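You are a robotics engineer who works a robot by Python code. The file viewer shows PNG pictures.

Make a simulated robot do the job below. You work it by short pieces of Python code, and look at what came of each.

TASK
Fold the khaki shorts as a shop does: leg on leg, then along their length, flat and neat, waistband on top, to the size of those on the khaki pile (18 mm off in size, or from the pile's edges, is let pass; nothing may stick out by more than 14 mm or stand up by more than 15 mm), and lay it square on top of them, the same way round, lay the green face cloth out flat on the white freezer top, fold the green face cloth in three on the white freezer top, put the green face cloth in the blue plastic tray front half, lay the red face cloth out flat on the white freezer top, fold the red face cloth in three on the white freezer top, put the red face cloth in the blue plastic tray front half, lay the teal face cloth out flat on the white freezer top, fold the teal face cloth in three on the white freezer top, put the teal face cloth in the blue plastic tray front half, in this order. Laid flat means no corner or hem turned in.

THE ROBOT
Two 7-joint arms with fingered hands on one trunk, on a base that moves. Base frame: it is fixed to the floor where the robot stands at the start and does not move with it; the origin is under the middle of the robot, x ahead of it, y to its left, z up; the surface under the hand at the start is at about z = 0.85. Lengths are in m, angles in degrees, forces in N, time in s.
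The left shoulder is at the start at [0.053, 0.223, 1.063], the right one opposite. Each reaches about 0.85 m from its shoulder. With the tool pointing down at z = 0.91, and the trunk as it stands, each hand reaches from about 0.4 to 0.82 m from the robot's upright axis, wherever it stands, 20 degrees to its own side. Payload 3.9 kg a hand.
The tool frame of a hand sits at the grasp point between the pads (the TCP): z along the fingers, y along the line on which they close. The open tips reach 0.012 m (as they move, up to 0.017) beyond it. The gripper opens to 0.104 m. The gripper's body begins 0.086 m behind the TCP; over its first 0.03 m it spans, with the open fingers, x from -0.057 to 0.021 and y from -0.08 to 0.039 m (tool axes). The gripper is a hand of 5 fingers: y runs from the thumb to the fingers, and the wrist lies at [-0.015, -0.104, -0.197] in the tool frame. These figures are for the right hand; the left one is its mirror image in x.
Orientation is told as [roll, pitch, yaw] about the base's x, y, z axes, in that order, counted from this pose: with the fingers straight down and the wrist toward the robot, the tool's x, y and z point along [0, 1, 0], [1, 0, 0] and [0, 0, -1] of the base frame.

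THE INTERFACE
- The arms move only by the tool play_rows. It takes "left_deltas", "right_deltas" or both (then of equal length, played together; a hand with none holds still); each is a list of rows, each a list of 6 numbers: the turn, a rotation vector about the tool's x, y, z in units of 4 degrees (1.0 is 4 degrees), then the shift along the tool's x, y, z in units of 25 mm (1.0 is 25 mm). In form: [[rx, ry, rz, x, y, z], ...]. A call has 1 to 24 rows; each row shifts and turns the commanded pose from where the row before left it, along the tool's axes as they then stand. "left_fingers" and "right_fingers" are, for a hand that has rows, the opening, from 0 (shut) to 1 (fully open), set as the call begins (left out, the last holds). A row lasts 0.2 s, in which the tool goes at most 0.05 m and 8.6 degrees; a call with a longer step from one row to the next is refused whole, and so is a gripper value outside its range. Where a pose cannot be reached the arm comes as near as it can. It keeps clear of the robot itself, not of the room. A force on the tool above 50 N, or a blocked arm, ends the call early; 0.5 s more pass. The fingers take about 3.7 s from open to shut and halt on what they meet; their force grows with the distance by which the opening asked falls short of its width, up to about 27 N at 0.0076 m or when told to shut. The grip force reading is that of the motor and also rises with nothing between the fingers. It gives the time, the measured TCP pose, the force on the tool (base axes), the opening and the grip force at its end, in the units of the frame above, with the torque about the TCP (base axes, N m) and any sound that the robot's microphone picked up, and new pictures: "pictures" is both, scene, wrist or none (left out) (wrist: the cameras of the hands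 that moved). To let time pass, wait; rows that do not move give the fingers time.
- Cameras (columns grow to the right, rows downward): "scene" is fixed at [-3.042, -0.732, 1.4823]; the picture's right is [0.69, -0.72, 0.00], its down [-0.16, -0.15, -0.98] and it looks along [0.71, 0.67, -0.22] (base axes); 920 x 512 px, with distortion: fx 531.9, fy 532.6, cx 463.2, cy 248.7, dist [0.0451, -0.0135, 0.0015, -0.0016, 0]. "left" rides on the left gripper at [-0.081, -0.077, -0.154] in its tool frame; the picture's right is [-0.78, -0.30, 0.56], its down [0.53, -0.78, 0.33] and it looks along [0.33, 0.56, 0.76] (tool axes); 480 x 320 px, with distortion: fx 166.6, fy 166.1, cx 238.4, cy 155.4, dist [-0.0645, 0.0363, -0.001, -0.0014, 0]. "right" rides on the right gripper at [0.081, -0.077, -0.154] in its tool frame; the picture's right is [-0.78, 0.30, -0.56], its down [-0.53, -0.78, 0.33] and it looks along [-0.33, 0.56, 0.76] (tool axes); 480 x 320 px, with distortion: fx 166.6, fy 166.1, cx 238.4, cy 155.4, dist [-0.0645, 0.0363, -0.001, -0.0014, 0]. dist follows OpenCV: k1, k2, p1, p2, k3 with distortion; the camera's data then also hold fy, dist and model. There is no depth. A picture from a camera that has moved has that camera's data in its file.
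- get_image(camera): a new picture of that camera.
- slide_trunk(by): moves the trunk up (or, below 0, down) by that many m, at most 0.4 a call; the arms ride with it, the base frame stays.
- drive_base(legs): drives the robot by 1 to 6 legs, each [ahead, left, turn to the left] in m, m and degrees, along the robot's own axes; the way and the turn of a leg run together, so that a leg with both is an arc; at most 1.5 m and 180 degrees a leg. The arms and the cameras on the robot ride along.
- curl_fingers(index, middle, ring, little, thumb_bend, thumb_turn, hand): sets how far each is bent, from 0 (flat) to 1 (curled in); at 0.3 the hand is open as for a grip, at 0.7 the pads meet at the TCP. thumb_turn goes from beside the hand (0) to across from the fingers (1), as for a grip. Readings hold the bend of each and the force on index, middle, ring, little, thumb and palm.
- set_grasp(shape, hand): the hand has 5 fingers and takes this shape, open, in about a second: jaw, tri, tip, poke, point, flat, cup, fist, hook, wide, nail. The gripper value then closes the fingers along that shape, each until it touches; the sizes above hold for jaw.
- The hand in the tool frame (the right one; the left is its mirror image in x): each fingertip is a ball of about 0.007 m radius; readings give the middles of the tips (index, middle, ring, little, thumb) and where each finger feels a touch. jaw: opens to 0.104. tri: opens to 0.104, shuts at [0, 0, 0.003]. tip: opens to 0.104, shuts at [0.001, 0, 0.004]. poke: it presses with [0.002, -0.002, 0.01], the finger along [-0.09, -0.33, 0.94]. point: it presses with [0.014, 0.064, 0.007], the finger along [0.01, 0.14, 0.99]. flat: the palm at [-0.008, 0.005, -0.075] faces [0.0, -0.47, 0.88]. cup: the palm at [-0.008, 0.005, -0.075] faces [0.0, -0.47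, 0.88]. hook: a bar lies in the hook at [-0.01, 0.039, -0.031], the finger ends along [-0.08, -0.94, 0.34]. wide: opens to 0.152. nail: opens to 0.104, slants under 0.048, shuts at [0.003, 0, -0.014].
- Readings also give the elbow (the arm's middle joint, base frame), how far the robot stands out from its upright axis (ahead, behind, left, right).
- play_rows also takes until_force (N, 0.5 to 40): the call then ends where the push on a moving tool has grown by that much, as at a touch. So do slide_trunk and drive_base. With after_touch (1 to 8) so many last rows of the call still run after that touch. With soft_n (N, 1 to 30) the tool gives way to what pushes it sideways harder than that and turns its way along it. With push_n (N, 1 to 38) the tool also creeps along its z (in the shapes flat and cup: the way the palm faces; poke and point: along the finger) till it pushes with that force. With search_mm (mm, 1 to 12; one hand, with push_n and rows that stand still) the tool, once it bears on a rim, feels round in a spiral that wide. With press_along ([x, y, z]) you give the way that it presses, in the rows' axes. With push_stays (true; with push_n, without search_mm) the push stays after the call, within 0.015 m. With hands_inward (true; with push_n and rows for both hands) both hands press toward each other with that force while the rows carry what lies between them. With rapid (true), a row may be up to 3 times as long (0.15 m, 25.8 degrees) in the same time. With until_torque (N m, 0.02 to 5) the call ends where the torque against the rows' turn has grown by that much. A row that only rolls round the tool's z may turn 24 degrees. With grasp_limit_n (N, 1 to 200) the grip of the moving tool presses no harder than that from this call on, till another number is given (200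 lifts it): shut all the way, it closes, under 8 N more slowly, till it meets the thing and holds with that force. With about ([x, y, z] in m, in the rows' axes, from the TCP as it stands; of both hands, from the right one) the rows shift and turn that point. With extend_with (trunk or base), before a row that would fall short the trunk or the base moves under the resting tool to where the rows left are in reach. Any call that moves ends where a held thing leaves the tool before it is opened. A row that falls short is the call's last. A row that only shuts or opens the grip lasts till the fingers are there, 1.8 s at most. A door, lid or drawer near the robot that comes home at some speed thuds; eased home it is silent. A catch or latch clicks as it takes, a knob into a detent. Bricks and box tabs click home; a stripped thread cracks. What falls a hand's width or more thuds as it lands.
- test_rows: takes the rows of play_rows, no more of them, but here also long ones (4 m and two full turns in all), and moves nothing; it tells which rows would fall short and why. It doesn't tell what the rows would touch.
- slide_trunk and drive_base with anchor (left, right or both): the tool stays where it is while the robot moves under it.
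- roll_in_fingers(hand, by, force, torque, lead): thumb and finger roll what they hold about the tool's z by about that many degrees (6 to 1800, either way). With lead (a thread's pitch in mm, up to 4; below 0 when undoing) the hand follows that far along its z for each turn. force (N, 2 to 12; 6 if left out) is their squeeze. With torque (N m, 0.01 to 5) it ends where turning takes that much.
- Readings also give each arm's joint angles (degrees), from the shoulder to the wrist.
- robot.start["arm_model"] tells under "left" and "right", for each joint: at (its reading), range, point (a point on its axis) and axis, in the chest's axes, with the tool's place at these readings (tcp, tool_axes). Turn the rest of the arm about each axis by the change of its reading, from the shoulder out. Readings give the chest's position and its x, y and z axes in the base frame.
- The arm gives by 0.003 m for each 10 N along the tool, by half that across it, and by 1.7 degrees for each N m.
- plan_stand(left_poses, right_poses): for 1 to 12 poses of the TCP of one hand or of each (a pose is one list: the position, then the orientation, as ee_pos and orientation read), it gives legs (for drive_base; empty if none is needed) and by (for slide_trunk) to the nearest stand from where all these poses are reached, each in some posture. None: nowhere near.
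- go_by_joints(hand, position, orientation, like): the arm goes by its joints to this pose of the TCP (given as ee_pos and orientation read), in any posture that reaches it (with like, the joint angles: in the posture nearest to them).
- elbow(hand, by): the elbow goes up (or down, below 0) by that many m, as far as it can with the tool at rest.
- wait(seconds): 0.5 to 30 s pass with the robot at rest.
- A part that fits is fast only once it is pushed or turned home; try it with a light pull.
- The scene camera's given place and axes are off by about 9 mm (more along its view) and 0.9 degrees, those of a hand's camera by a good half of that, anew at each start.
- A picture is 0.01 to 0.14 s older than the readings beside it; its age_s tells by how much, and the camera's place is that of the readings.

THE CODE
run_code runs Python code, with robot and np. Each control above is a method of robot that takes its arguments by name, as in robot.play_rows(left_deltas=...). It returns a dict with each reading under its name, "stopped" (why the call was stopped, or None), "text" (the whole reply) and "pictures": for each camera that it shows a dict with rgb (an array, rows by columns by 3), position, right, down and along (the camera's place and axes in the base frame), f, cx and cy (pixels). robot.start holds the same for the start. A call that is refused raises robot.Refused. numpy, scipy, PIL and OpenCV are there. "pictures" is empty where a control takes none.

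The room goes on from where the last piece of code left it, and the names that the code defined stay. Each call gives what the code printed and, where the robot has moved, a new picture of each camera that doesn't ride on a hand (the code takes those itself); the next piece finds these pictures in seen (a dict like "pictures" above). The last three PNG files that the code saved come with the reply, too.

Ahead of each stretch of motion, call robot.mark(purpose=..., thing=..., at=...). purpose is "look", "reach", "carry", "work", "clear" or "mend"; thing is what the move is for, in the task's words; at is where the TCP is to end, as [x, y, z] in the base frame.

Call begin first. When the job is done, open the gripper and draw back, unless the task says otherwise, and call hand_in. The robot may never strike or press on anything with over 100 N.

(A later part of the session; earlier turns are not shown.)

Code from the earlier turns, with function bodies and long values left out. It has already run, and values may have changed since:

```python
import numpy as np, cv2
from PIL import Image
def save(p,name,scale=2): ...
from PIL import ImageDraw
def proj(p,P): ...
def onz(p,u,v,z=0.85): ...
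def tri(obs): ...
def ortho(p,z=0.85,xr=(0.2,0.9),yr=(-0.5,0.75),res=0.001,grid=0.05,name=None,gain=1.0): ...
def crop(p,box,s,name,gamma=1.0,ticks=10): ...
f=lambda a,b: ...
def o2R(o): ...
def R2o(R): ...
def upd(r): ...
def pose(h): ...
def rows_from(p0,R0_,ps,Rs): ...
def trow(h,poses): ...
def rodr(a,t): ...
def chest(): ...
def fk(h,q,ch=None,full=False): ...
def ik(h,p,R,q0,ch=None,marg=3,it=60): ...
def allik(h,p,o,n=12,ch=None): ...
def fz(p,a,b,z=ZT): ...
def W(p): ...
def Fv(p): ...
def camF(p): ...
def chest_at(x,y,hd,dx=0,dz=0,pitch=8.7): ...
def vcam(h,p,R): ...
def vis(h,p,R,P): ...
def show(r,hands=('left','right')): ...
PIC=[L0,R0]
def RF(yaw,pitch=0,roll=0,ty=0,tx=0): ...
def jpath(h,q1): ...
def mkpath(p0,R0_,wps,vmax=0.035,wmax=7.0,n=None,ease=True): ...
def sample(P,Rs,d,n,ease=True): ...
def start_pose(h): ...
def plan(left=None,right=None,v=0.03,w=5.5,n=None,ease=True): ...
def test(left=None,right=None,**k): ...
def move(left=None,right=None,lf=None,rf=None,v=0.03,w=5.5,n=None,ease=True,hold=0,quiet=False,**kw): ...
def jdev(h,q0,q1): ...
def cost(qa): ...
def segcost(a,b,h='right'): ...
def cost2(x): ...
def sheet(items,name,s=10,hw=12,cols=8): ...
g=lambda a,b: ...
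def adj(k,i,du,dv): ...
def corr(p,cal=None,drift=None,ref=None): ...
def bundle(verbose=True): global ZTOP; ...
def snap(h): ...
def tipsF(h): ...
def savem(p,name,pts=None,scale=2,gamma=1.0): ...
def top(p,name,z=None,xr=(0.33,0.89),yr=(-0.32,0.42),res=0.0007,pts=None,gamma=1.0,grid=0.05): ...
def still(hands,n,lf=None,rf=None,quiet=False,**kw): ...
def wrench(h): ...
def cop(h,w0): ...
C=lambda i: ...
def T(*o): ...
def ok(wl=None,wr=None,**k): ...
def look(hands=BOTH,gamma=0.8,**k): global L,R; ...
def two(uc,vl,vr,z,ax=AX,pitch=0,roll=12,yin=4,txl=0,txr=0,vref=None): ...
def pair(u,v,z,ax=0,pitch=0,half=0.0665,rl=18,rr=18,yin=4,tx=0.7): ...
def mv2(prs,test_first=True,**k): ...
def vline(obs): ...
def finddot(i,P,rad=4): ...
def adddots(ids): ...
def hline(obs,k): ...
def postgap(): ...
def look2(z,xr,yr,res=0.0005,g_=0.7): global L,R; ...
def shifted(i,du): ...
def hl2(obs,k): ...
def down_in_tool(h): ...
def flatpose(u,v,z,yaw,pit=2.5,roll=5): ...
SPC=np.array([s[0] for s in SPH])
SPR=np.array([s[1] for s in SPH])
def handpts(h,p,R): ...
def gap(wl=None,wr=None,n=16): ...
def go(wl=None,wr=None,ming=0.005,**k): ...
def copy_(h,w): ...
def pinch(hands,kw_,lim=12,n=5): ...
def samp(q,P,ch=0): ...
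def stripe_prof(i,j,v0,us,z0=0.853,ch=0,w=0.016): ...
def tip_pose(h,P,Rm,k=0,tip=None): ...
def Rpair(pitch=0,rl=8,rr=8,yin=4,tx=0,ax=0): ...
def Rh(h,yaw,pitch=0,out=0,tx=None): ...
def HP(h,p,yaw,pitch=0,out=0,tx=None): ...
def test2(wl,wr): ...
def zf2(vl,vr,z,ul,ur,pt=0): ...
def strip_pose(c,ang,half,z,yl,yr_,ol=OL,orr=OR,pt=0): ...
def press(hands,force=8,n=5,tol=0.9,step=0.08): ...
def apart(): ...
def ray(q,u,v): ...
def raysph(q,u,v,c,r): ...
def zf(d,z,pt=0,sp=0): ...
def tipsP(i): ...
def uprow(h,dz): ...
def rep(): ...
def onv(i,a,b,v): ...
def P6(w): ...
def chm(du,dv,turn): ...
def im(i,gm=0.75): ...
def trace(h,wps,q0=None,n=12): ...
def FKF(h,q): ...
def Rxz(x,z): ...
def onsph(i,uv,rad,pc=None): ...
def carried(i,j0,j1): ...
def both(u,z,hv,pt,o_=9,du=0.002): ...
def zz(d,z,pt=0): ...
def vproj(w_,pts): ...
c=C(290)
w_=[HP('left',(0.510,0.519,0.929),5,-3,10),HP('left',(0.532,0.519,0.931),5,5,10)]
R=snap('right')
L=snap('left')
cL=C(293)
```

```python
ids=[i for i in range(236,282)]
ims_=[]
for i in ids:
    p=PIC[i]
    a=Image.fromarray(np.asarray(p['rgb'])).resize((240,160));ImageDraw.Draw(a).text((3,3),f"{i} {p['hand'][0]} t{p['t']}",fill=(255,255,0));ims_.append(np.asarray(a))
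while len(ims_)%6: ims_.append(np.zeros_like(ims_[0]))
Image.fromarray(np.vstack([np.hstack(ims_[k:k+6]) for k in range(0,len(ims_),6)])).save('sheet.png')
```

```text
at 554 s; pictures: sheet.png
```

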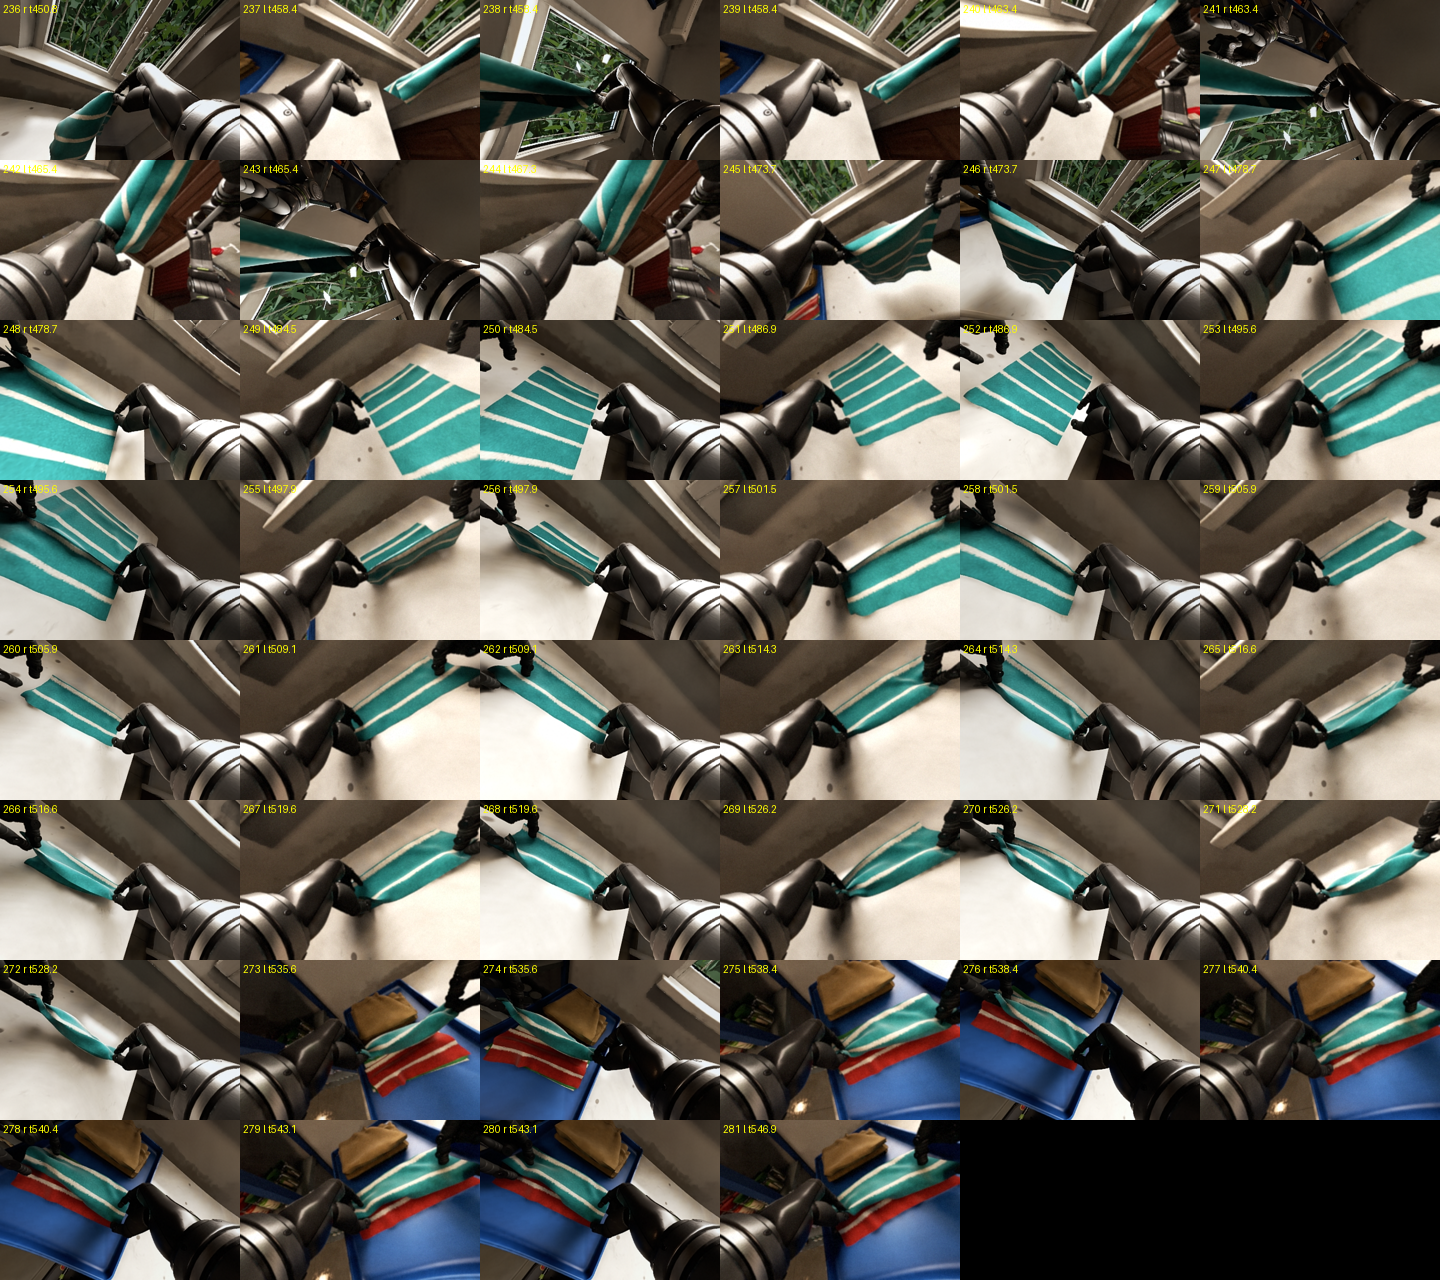

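```python
a_=top(PIC[251],None,xr=(0.36,0.80),yr=(-0.25,0.25),res=0.001,z=0.853)
b_=top(PIC[259],None,xr=(0.36,0.80),yr=(-0.25,0.25),res=0.001,z=0.858)
Image.fromarray(np.hstack([a_,b_])).save('T.png')
a_=top(PIC[279],None,xr=(0.40,0.62),yr=(0.28,0.60),res=0.0006,z=0.876)
b_=top(PIC[280],None,xr=(0.40,0.62),yr=(0.28,0.60),res=0.0006,z=0.876)
Image.fromarray(np.hstack([a_,b_])).save('T2.png')
```

```text
at 554 s; pictures: T.png, T2.png
```

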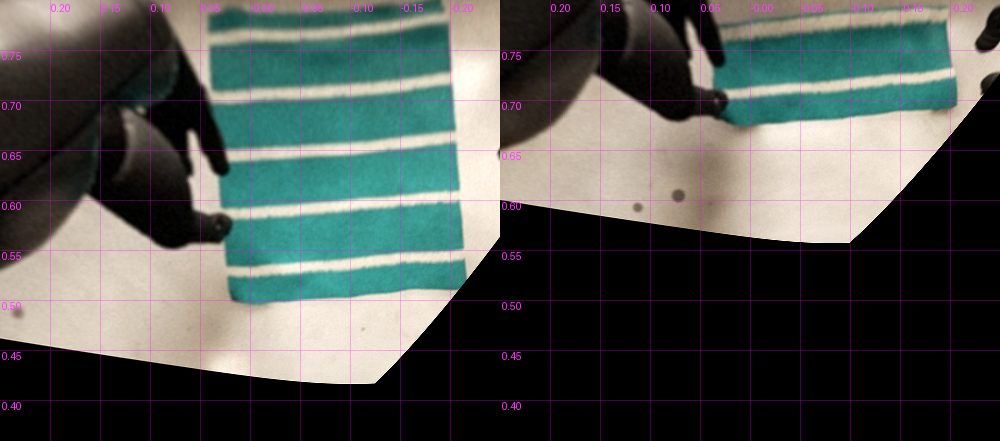

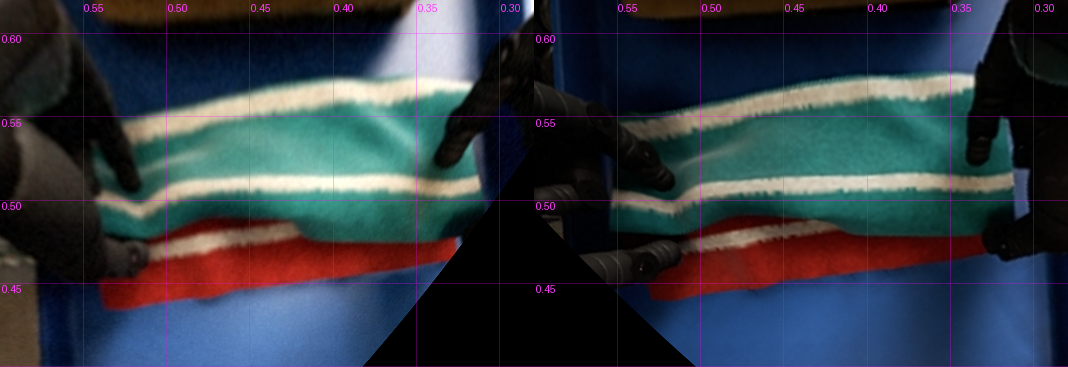

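```python
wl_=[HP('left',(0.548,0.519,0.935),5,0,18)]
for yaw_,pit_,out_ in [(30,26,5),(30,26,20),(40,30,10),(45,35,10),(20,20,30),(30,30,25)]:
    for tv in (0.50,0.535):
        wr_=[HP('right',(0.485,0.45,0.905),yaw_,pit_,out_),HP('right',(0.505,tv,0.90),yaw_,pit_,out_),HP('right',(0.505,tv,0.882),yaw_,pit_,out_)]
        print(yaw_,pit_,out_,tv,gap(None,wr_),gap(wl_,wr_),ok(wl_,wr_))
```

```text
right hand would fall short: row 3, 4 (row 3: the arm would meet the robot's body; short by 0.007 m and 0.0 degrees; no clear posture reaches the last pose from here; it does with the base 0.071 m ahead and 0.071 to the left; it does with the tool turned by [0.0, 14.0, 5.0] degrees about the base axes; with extend_with the robot looks for a place from which the rows are in reach)
left 
30 26 5 0.5 -0.013 -0.001 False
right hand would fall short: row 4, 5, 6 (row 4: the arm would meet the robot's body; short by 0.026 m and 0.0 degrees; no clear posture reaches the last pose from here; it does with the base 0.071 m ahead and 0.071 to the left; it does with the tool turned by [20.0, 18.0, 13.0] degrees about the base axes; with extend_with the robot looks for a place from which the rows are in reach)
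left 
30 26 5 0.535 -0.036 -0.027 False
30 26 20 0.5 -0.011 -0.001 True
right hand would fall short: row 5, 6 (row 5: the arm would meet the robot's body; short by 0.005 m and 0.0 degrees; no clear posture reaches the last pose from here; it does with the base 0.071 m ahead and 0.071 to the left; it does with the tool turned by [-1.0, 13.0, 8.0] degrees about the base axes; with extend_with the robot looks for a place from which the rows are in reach)
left 
30 26 20 0.535 -0.021 -0.014 False
40 30 10 0.5 -0.011 0.001 True
right hand would fall short: row 5 (row 5: the arm would meet the robot's body; short by 0.011 m and 0.0 degrees; no clear posture reaches the last pose from here; it does with the base 0.071 m ahead and 0.071 to the left; it does with the tool turned by [8.0, 10.0, 7.0] degrees about the base axes; with extend_with the robot looks for a place from which the rows are in reach)
left 
40 30 10 0.535 -0.026 -0.021 False
45 35 10 0.5 -0.008 0.005 True
45 35 10 0.535 -0.021 -0.015 True
20 20 30 0.5 -0.006 -0.001 True
right hand would fall short: row 7 (row 7: the arm would meet the robot's body; short by 0.011 m and 0.0 degrees; no clear posture reaches the last pose from here; it does with the base 0.071 m ahead and 0.071 to the left; it does with the tool turned by [2.0, 12.0, 8.0] degrees about the base axes; with extend_with the robot looks for a place from which the rows are in reach)
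left 
20 20 30 0.535 -0.028 -0.016 False
30 30 25 0.5 -0.007 0.002 True
30 30 25 0.535 -0.021 -0.008 True
at 554 s; pictures: scene
```

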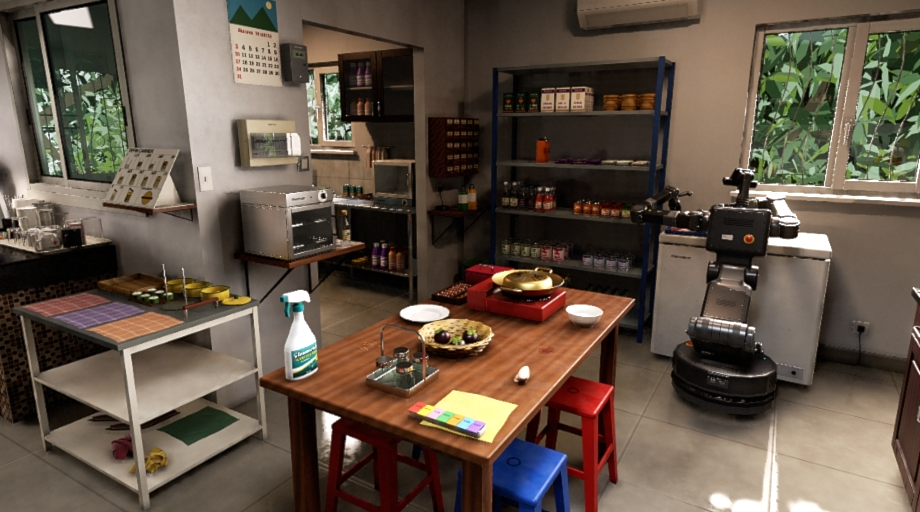

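```python
for i,(c_,r_) in enumerate(zip(SPC,SPR)): print(i,c_,r_)
def pairs(wl,wr,k=4):
    D=np.linalg.norm(handpts('left',*wl)[:,None]-handpts('right',*wr)[None],axis=2)-SPR[:,None]-SPR[None]
    o=np.dstack(np.unravel_index(np.argsort(D.ravel()),D.shape))[0][:k]
    return [(int(i),int(j),round(D[i,j],3)) for i,j in o]
for lo_ in (18,28):
  wl_=HP('left',(0.548,0.519,0.935),5,0,lo_)
  for yaw_,pit_,out_ in [(45,35,10),(30,30,25),(45,40,20),(55,45,10)]:
    for z_ in (0.90,0.882):
        print(lo_,yaw_,pit_,out_,z_,pairs(wl_,HP('right',(0.505,0.50,z_),yaw_,pit_,out_)))
```

```text
0 [ 0.081 -0.083 -0.163] 0.036
1 [ 0.04 -0.08 -0.16] 0.015
2 [-0.015 -0.104 -0.197] 0.05
3 [-0.015 -0.06  -0.14 ] 0.042
4 [-0.015 -0.02  -0.1  ] 0.04
5 [-0.015  0.015 -0.075] 0.036
6 [ 0.    -0.035 -0.055] 0.022
7 [ 0.     0.03  -0.035] 0.015
8 [0. 0. 0.] 0.02
18 45 35 10 0.9 [(8, 7, np.float64(0.007)), (6, 7, np.float64(0.017)), (6, 5, np.float64(0.018)), (8, 8, np.float64(0.019))]
18 45 35 10 0.882 [(8, 7, np.float64(0.006)), (8, 5, np.float64(0.018)), (6, 5, np.float64(0.025)), (8, 8, np.float64(0.031))]
18 30 30 25 0.9 [(8, 7, np.float64(0.003)), (8, 8, np.float64(0.019)), (8, 5, np.float64(0.023)), (6, 7, np.float64(0.024))]
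18 30 30 25 0.882 [(8, 7, np.float64(0.004)), (8, 5, np.float64(0.019)), (8, 8, np.float64(0.031)), (6, 5, np.float64(0.034))]
18 45 40 20 0.9 [(8, 7, np.float64(0.008)), (8, 8, np.float64(0.019)), (6, 7, np.float64(0.022)), (8, 5, np.float64(0.025))]
18 45 40 20 0.882 [(8, 7, np.float64(0.008)), (8, 5, np.float64(0.021)), (8, 8, np.float64(0.031)), (6, 5, np.float64(0.036))]
18 55 45 10 0.9 [(8, 7, np.float64(0.013)), (8, 8, np.float64(0.019)), (6, 7, np.float64(0.02)), (6, 5, np.float64(0.028))]
18 55 45 10 0.882 [(8, 7, np.float64(0.012)), (8, 5, np.float64(0.024)), (8, 8, np.float64(0.031)), (6, 7, np.float64(0.035))]
28 45 35 10 0.9 [(8, 7, np.float64(0.007)), (8, 8, np.float64(0.019)), (6, 7, np.float64(0.021)), (8, 5, np.float64(0.024))]
28 45 35 10 0.882 [(8, 7, np.float64(0.006)), (8, 5, np.float64(0.018)), (8, 8, np.float64(0.031)), (6, 5, np.float64(0.031))]
28 30 30 25 0.9 [(8, 7, np.float64(0.003)), (8, 8, np.float64(0.019)), (8, 5, np.float64(0.023)), (6, 7, np.float64(0.028))]
28 30 30 25 0.882 [(8, 7, np.float64(0.004)), (8, 5, np.float64(0.019)), (8, 8, np.float64(0.031)), (6, 5, np.float64(0.04))]
28 45 40 20 0.9 [(8, 7, np.float64(0.008)), (8, 8, np.float64(0.019)), (8, 5, np.float64(0.025)), (6, 7, np.float64(0.026))]
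28 45 40 20 0.882 [(8, 7, np.float64(0.008)), (8, 5, np.float64(0.021)), (8, 8, np.float64(0.031)), (6, 7, np.float64(0.039))]
28 55 45 10 0.9 [(8, 7, np.float64(0.013)), (8, 8, np.float64(0.019)), (6, 7, np.float64(0.025)), (8, 5, np.float64(0.028))]
28 55 45 10 0.882 [(8, 7, np.float64(0.012)), (8, 5, np.float64(0.024)), (8, 8, np.float64(0.031)), (6, 7, np.float64(0.037))]
at 554 s; pictures: none, as the robot has not moved
```

```python
robot.mark(purpose='mend',thing='teal face cloth',at=W((0.511,0.503,0.888)).tolist())
wl_=[HP('left',(0.541,0.519,0.935),5,3,14),HP('left',(0.550,0.519,0.937),5,0,18)]
wr_=[HP('right',(0.465,0.445,0.908),39,32,8),HP('right',(0.511,0.503,0.910),47,37,10)]
print(gap(wl_,wr_)); trace('left',wl_); trace('right',wr_)
r=go(wl_,wr_,rf=0.0,n=10,ming=0.003,hold=1)
print(tipsF('right')[[0,4]])
R=snap('right');L=snap('left');print(R['id'],L['id'])
savem(L,'L.png',None,2,0.65);savem(R,'R.png',None,2,0.65)
```

```text
0.006
left maxerr 0.0001 min elbow z 0.997 end elbow [0.183 0.684 0.998] q [107.  81. -68. 105.  92. -74.  36.]
right maxerr 0.0003 min elbow z 1.038 end elbow [0.424 0.024 1.038] q [ 115.  -15.  -97.   82. -154.   41.  -89.]
t 557.0 stopped None
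left F [0.5501 0.5196 0.937 ] oF [-17.9   0.5   5.1] force [0.1, -0.1, 0.1] open 0.0 grip 10.1 ff [0.1, 0.1, 0.1, 0.1, 0.1, 0.1] q [111.3, 81.5, -71.7, 105.5, 92.2, -73.7, 36.5] elb [0.03, 0.707, 1.001]
right F [0.5107 0.5031 0.9098] oF [  9.7 -36.8  47.5] force [-0.1, 0.0, -0.3] open 0.0 grip 2.8 ff [0.0, 0.0, 0.0, 0.0, 0.2, 0.1] q [112.2, -14.6, -93.9, 82.6, -154.4, 42.0, -92.2] elb [0.412, 0.11, 1.025]
   left joints allow a turn about the tool's z of : [120.0, -140.0]
   right joints allow a turn about the tool's z of : [30.0, -50.0]
[[0.5119 0.5076 0.9076]
 [0.5072 0.4988 0.902 ]]
294 295
at 557 s; pictures: scene, L.png, R.png
```

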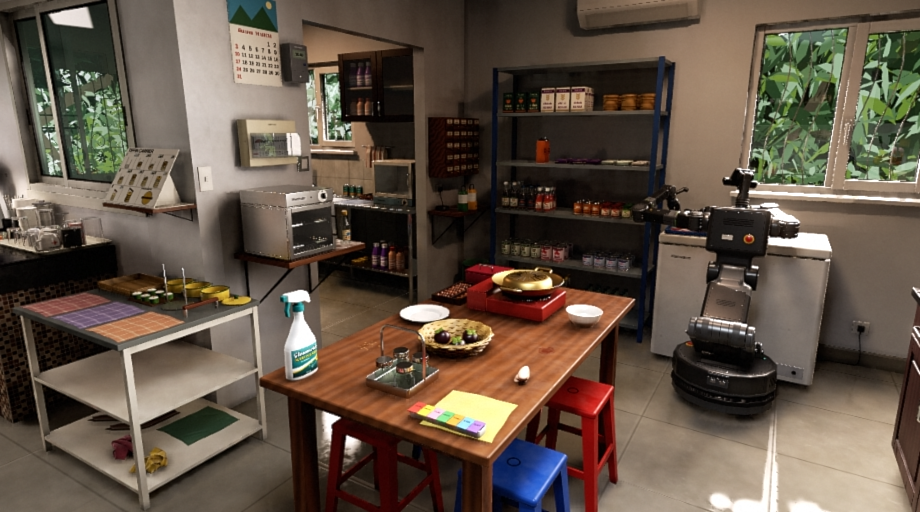

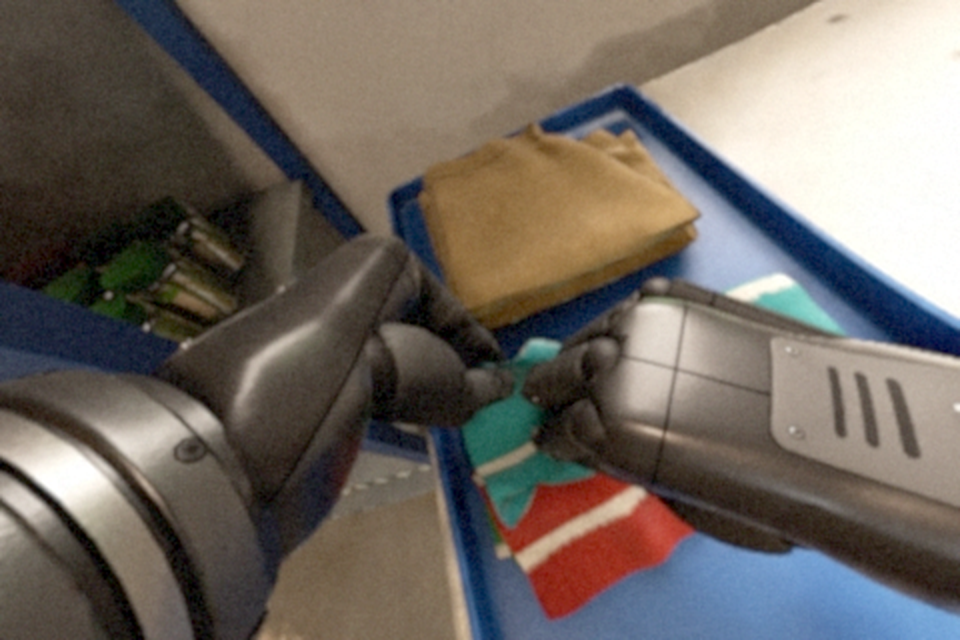

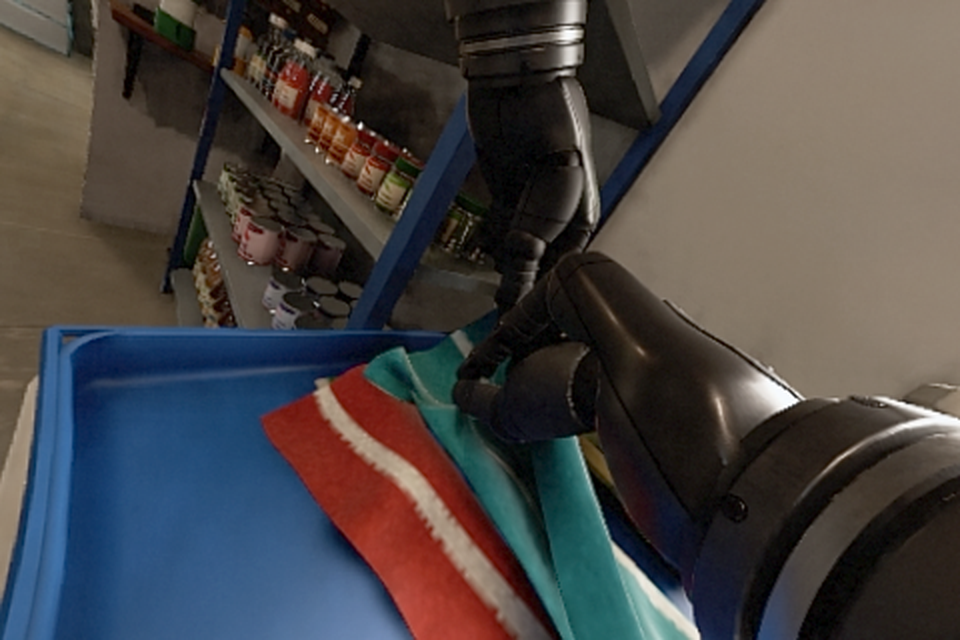

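```python
crop(R,(170,150,290,280),8,'c0.png',0.55)
r=go(None,[HP('right',(0.513,0.503,0.886),47,37,10)],n=6,ming=0.002,hold=1)
print(tipsF('right')[[0,4]])
R=snap('right');L=snap('left');print(R['id'],L['id'])
crop(R,(170,150,290,280),8,'c1.png',0.55)
crop(L,(210,160,350,290),7,'c2.png',0.55)
```

```text
NOT MOVED: hands gap 0.001
[[0.5119 0.5076 0.9076]
 [0.5072 0.4988 0.902 ]]
296 297
at 557 s; pictures: c0.png, c1.png, c2.png
```

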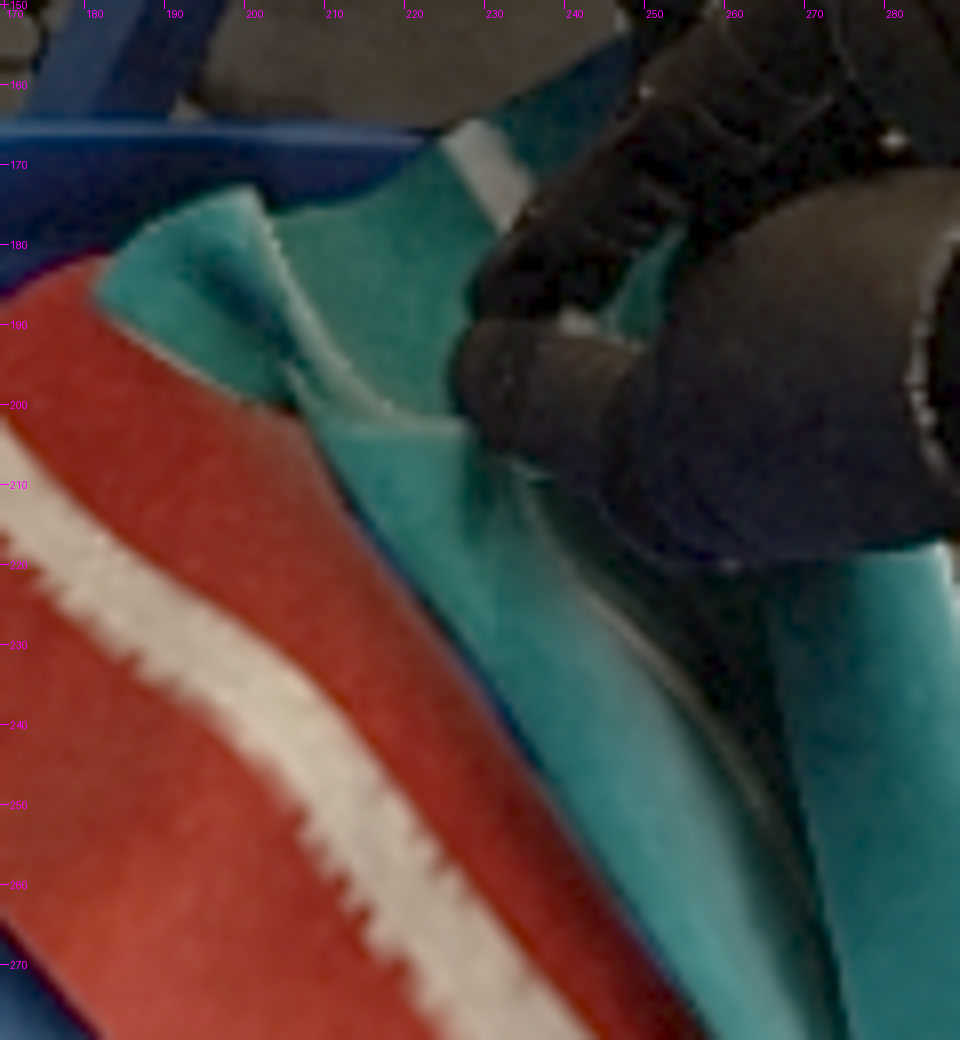

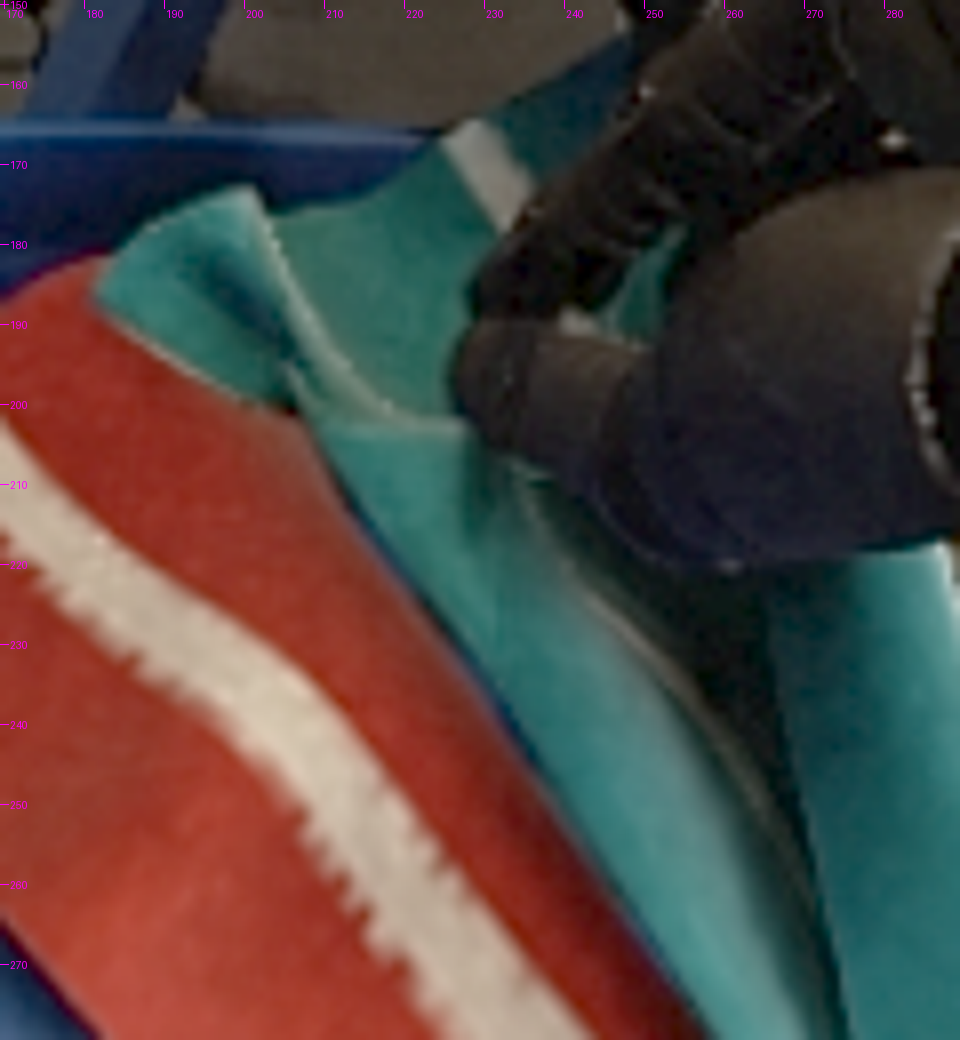

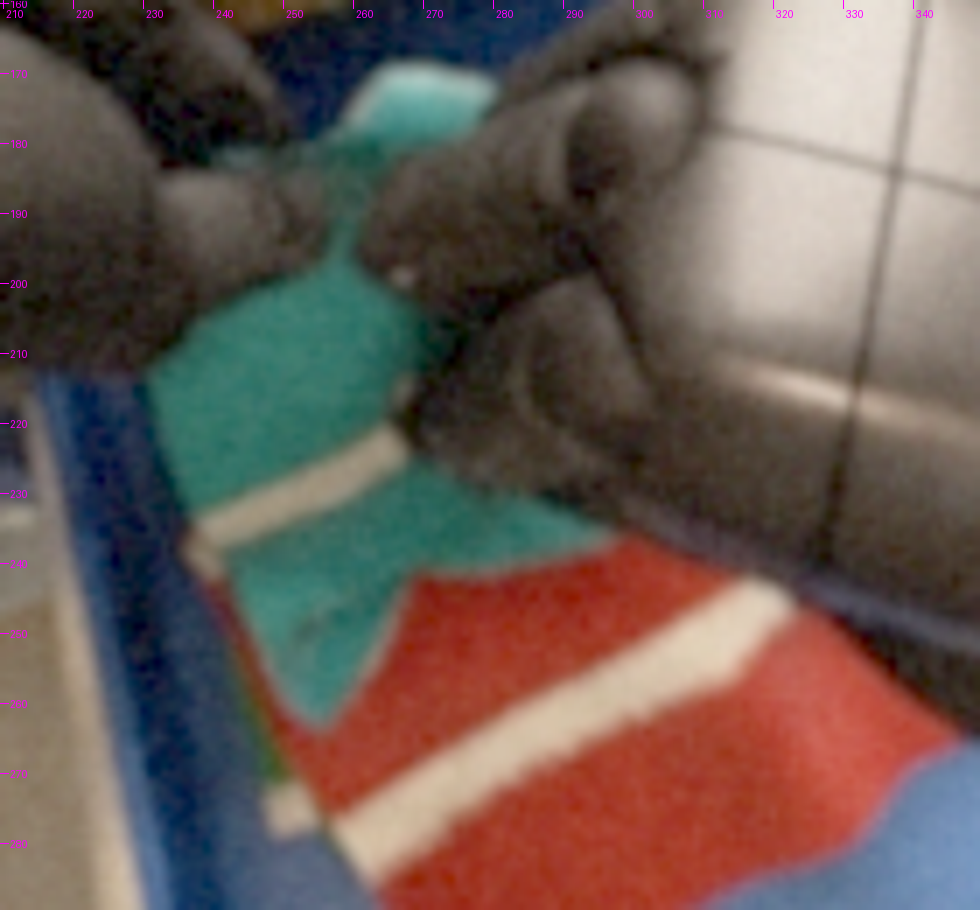

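```python
r=go([HP('left',(0.559,0.521,0.939),5,0,18)],[HP('right',(0.513,0.503,0.886),47,37,10)],n=6,ming=0.002,hold=1)
print(tipsF('right')[[0,4]])
R=snap('right');L=snap('left');print(R['id'],L['id'])
crop(R,(170,130,290,260),8,'c1.png',0.55)
crop(L,(210,160,350,290),7,'c2.png',0.55)
```

```text
t 558.8 stopped None
left F [0.5593 0.5208 0.939 ] oF [-18.    0.6   4.6] force [0.3, -0.2, 0.1] open 0.0 grip 9.6 ff [0.0, 0.0, 0.1, 0.0, 0.0, 0.0] q [111.3, 79.9, -71.6, 103.2, 92.4, -73.9, 35.3] elb [0.039, 0.707, 1.002]
right F [0.5132 0.5025 0.8857] oF [  9.8 -36.7  46.9] force [0.2, 0.3, 0.0] open 0.0 grip 12.3 ff [0.0, 0.0, 0.1, 0.1, 0.1, 0.1] q [106.3, -14.6, -92.8, 82.4, -158.5, 43.3, -94.5] elb [0.414, 0.111, 0.994]
   left joints allow a turn about the tool's z of : [110.0, -140.0]
   right joints allow a turn about the tool's z of : [30.0, -50.0]
[[0.5109 0.5059 0.8838]
 [0.5109 0.4984 0.8783]]
298 299
at 559 s; pictures: scene, c1.png, c2.png
```

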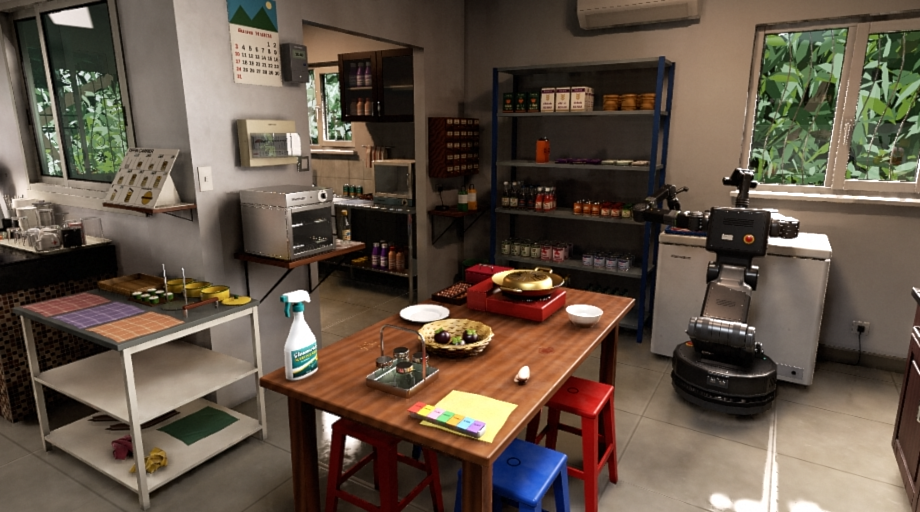

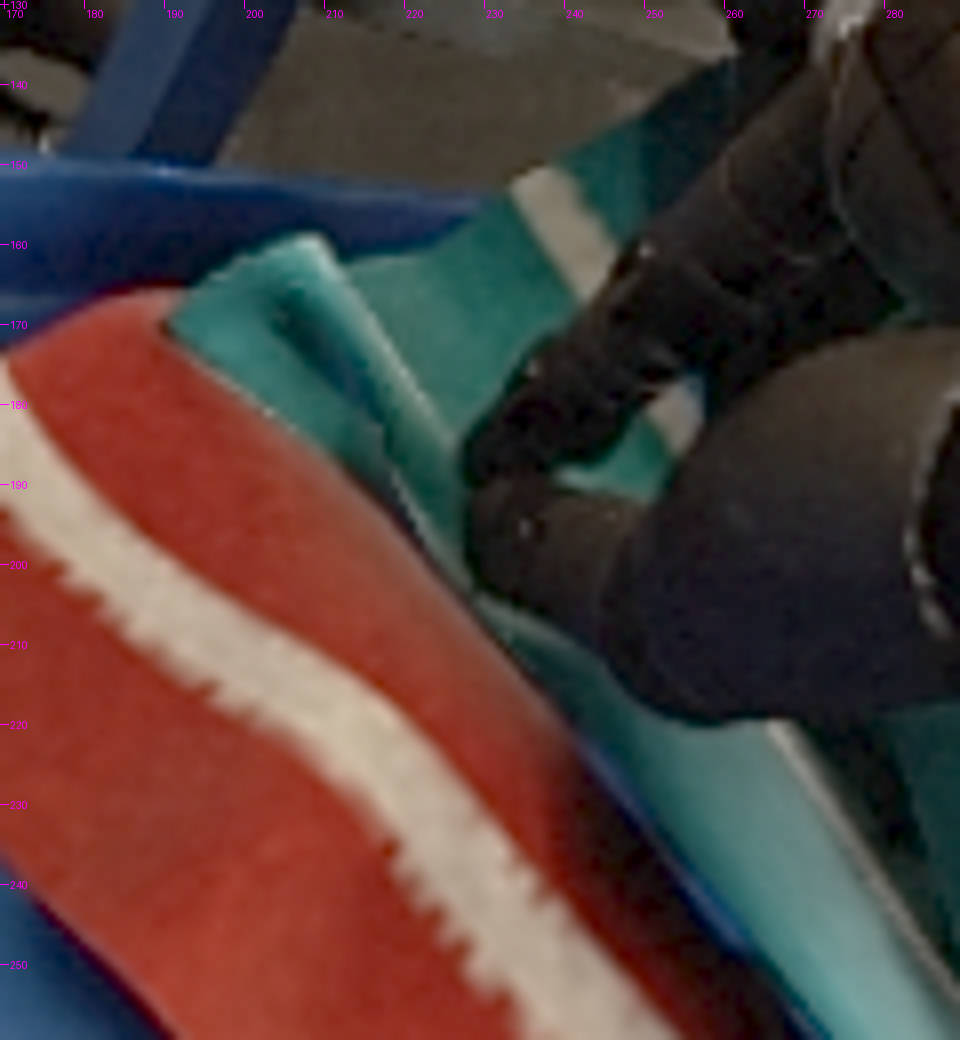

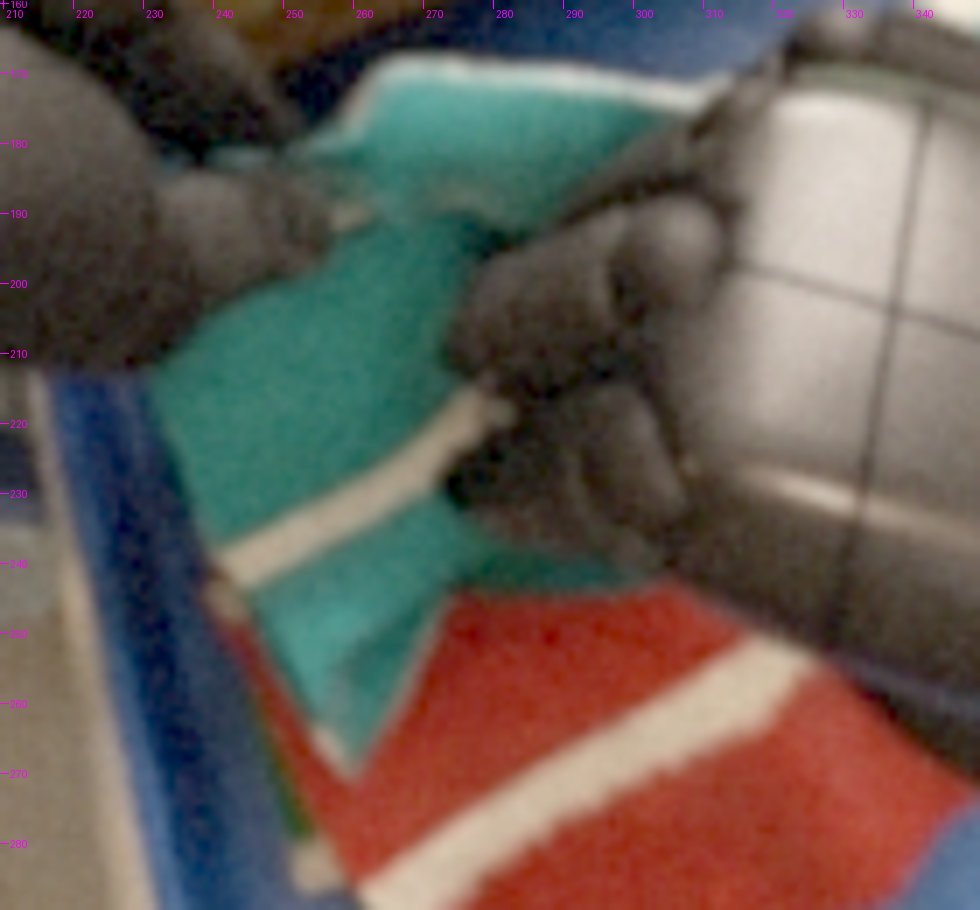

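```python
for pit_,out_ in [(-15,15),(-25,15),(-25,25),(-35,20),(-35,30)]:
    wl_=[HP('left',(0.559,0.521,0.939),5,0,18),HP('left',(0.545,0.521,0.934),5,pit_*0.3,18),HP('left',(0.506,0.521,0.916),5,pit_,out_)]
    wr_=[HP('right',(0.505,0.495,0.906),47,37,10),HP('right',(0.465,0.445,0.908),39,32,8),HP('right',(0.45,0.40,0.90),30,26,5)]
    print(pit_,out_,gap(wl_,wr_),ok(wl_,wr_));trace('left',wl_)
```

```text
-15 15 0.011 True
left maxerr 0.0001 min elbow z 1.001 end elbow [0.191 0.683 1.002] q [112.  80. -73. 104.  97. -88.  37.]
-25 15 0.011 True
left maxerr 0.0003 min elbow z 1.001 end elbow [0.224 0.673 1.007] q [113.  74. -74.  95. 100. -97.  37.]
-25 25 0.012 True
left maxerr 0.0003 min elbow z 1.001 end elbow [0.206 0.679 1.002] q [111.  77. -73.  94. 106. -92.  38.]
-35 20 0.012 True
left maxerr 0.0003 min elbow z 1.002 end elbow [0.245 0.665 1.009] q [ 113.   70.  -75.   86.  105. -103.   38.]
-35 30 0.012 True
left maxerr 0.0002 min elbow z 1.002 end elbow [0.228 0.672 1.002] q [110.  73. -74.  85. 112. -98.  40.]
at 561 s; pictures: scene
```

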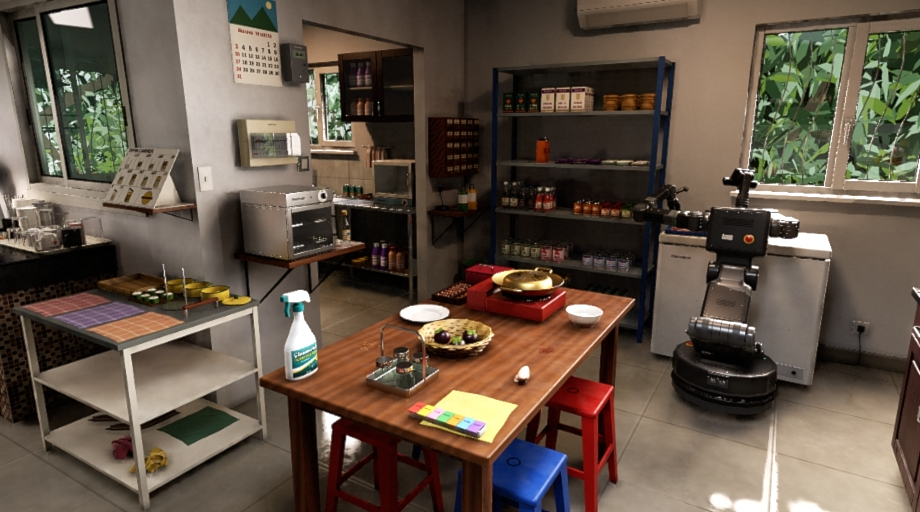

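```python
robot.mark(purpose='mend',thing='teal face cloth',at=W((0.507,0.521,0.918)).tolist())
wl_=[HP('left',(0.559,0.521,0.939),5,0,18),HP('left',(0.542,0.521,0.934),5,-12,18),HP('left',(0.507,0.521,0.919),5,-32,18)]
wr_=[HP('right',(0.505,0.495,0.906),47,37,10),HP('right',(0.465,0.445,0.908),39,32,8),HP('right',(0.45,0.40,0.90),30,26,5)]
r=go(wl_,wr_,n=14,hold=1);postgap()
R=snap('right');L=snap('left');print(R['id'],L['id'])
crop(R,(140,70,280,200),7,'c1.png',0.55)
savem(L,'L.png',None,2,0.65)
Image.fromarray(np.hstack([top(p,None,xr=(0.40,0.62),yr=(0.28,0.60),res=0.0006,z=0.88) for p in (L,R)])).save('T.png')
```

```text
t 564.8 stopped None
left F [0.5073 0.5209 0.9191] oF [-18.1  32.5   4.7] force [0.3, 0.0, -0.2] open 0.0 grip 9.7 ff [0.0, 0.0, 0.0, 0.0, 0.0, 0.0] q [114.7, 70.6, -76.4, 88.8, 103.8, -101.5, 37.3] elb [0.091, 0.701, 1.014]
right F [0.45   0.3996 0.9004] oF [  5.1 -25.6  30. ] force [0.2, 0.2, 0.1] open 0.0 grip 3.2 ff [0.0, 0.0, 0.1, 0.0, 0.1, 0.1] q [115.6, -11.2, -88.5, 105.6, -143.2, 81.5, -85.3] elb [0.418, 0.093, 1.047]
   left joints allow a turn about the tool's z of : [90.0, -90.0]
   right joints allow a turn about the tool's z of : [30.0, -60.0]
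post gap 0.12934756231639116 [0.24 0.67 1.01] [0.51 0.59 1.13]
300 301
at 565 s; pictures: scene, c1.png, L.png, T.png
```

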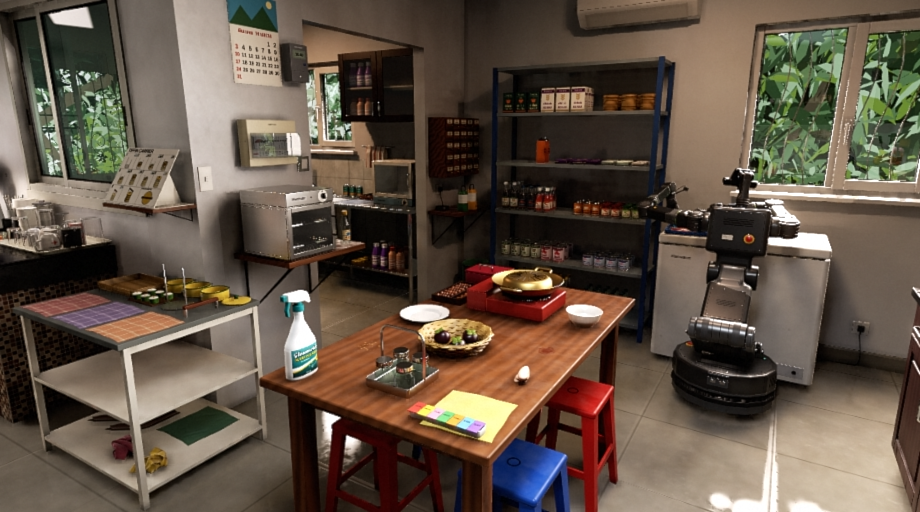

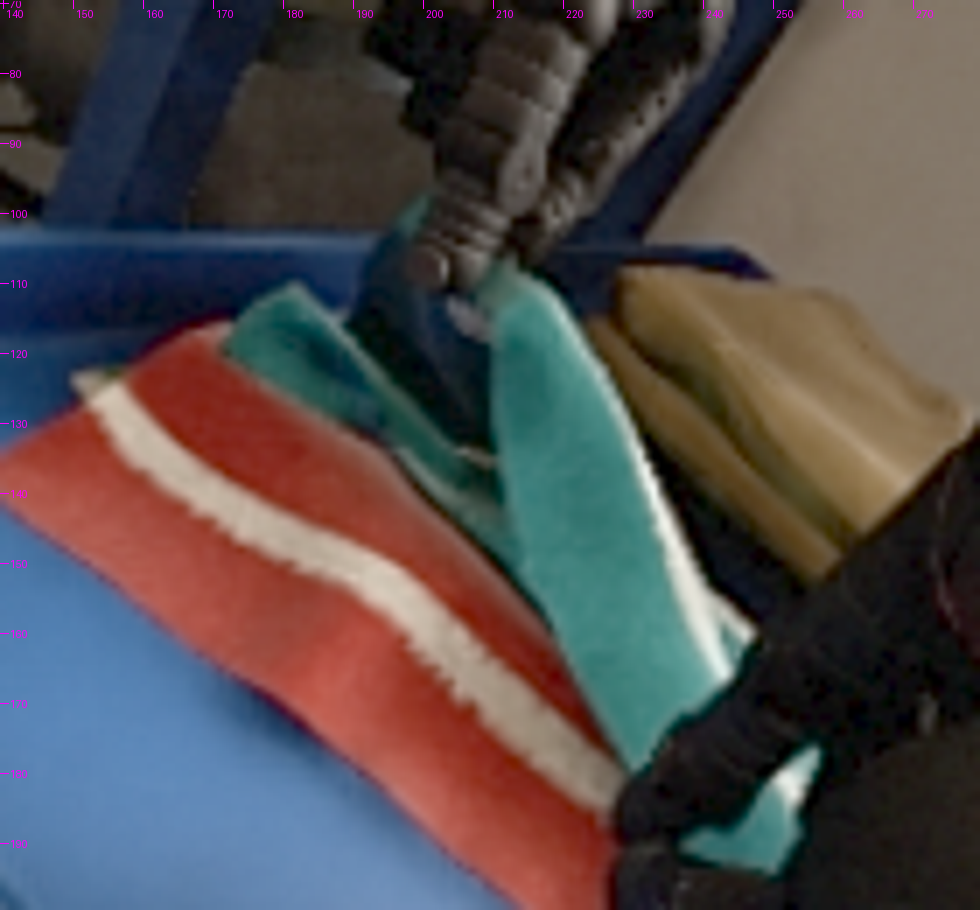

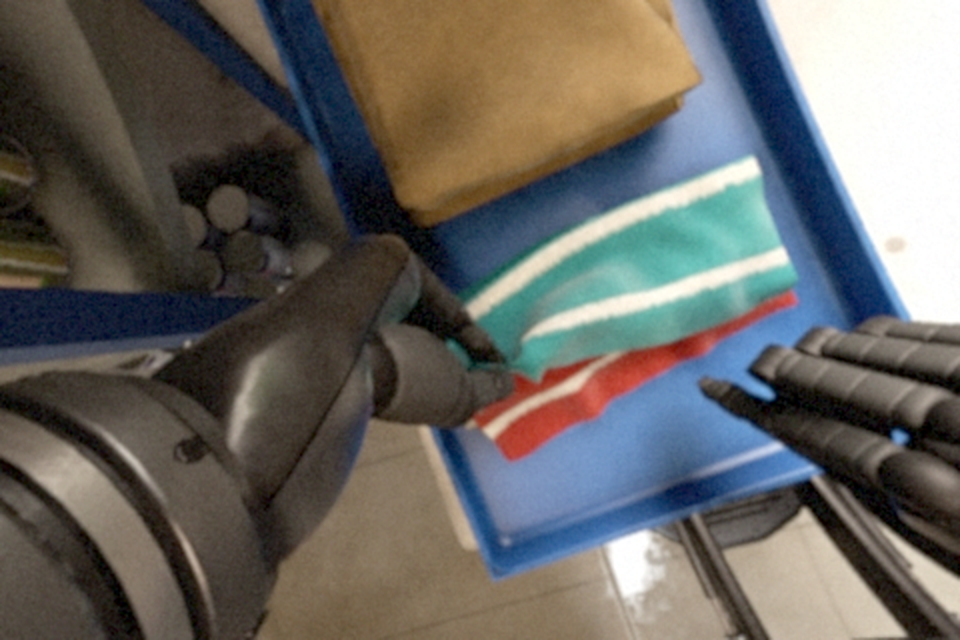

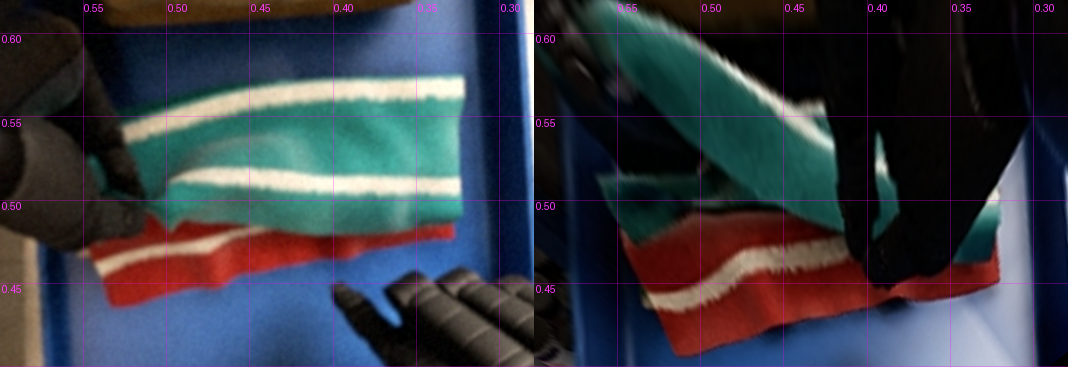

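```python
crop(R,(165,85,245,165),12,'c1.png',0.45,5)
crop(L,(210,130,330,220),8,'c2.png',0.55,5)
cR=C(300);cL=C(301)
def onvv(c,uv,v):
    d=ray(c,*uv);o=np.asarray(c['position']);return np.round(o+d*(v-o[1])/d[1],3).tolist()
for uv in [(200,98),(191,110),(188,116),(205,115),(209,119),(181,111),(171,119)]:
    print(uv,[onvv(cR,uv,v) for v in (0.535,0.545,0.555,0.565)])
T((300,208,111),(301,268,190))
print(tipsF('left')[[0,4]])
```

```text
(200, 98) [[0.504, 0.535, 0.925], [0.518, 0.545, 0.919], [0.532, 0.555, 0.912], [0.546, 0.565, 0.906]]
(191, 110) [[0.499, 0.535, 0.902], [0.512, 0.545, 0.894], [0.526, 0.555, 0.886], [0.54, 0.565, 0.879]]
(188, 116) [[0.499, 0.535, 0.89], [0.513, 0.545, 0.882], [0.527, 0.555, 0.873], [0.54, 0.565, 0.864]]
(205, 115) [[0.541, 0.535, 0.892], [0.557, 0.545, 0.883], [0.574, 0.555, 0.874], [0.59, 0.565, 0.866]]
(209, 119) [[0.56, 0.535, 0.882], [0.578, 0.545, 0.872], [0.596, 0.555, 0.863], [0.614, 0.565, 0.854]]
(181, 111) [[0.479, 0.535, 0.9], [0.492, 0.545, 0.892], [0.504, 0.555, 0.884], [0.516, 0.565, 0.876]]
(171, 119) [[0.468, 0.535, 0.885], [0.48, 0.545, 0.876], [0.491, 0.555, 0.867], [0.503, 0.565, 0.858]]
[0.4918 0.5012 0.9253] [(1.6, 1.3), (-1.7, 1.9)]
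[[0.5095 0.5177 0.9131]
 [0.4993 0.5185 0.9199]]
at 565 s; pictures: c1.png, c2.png
```

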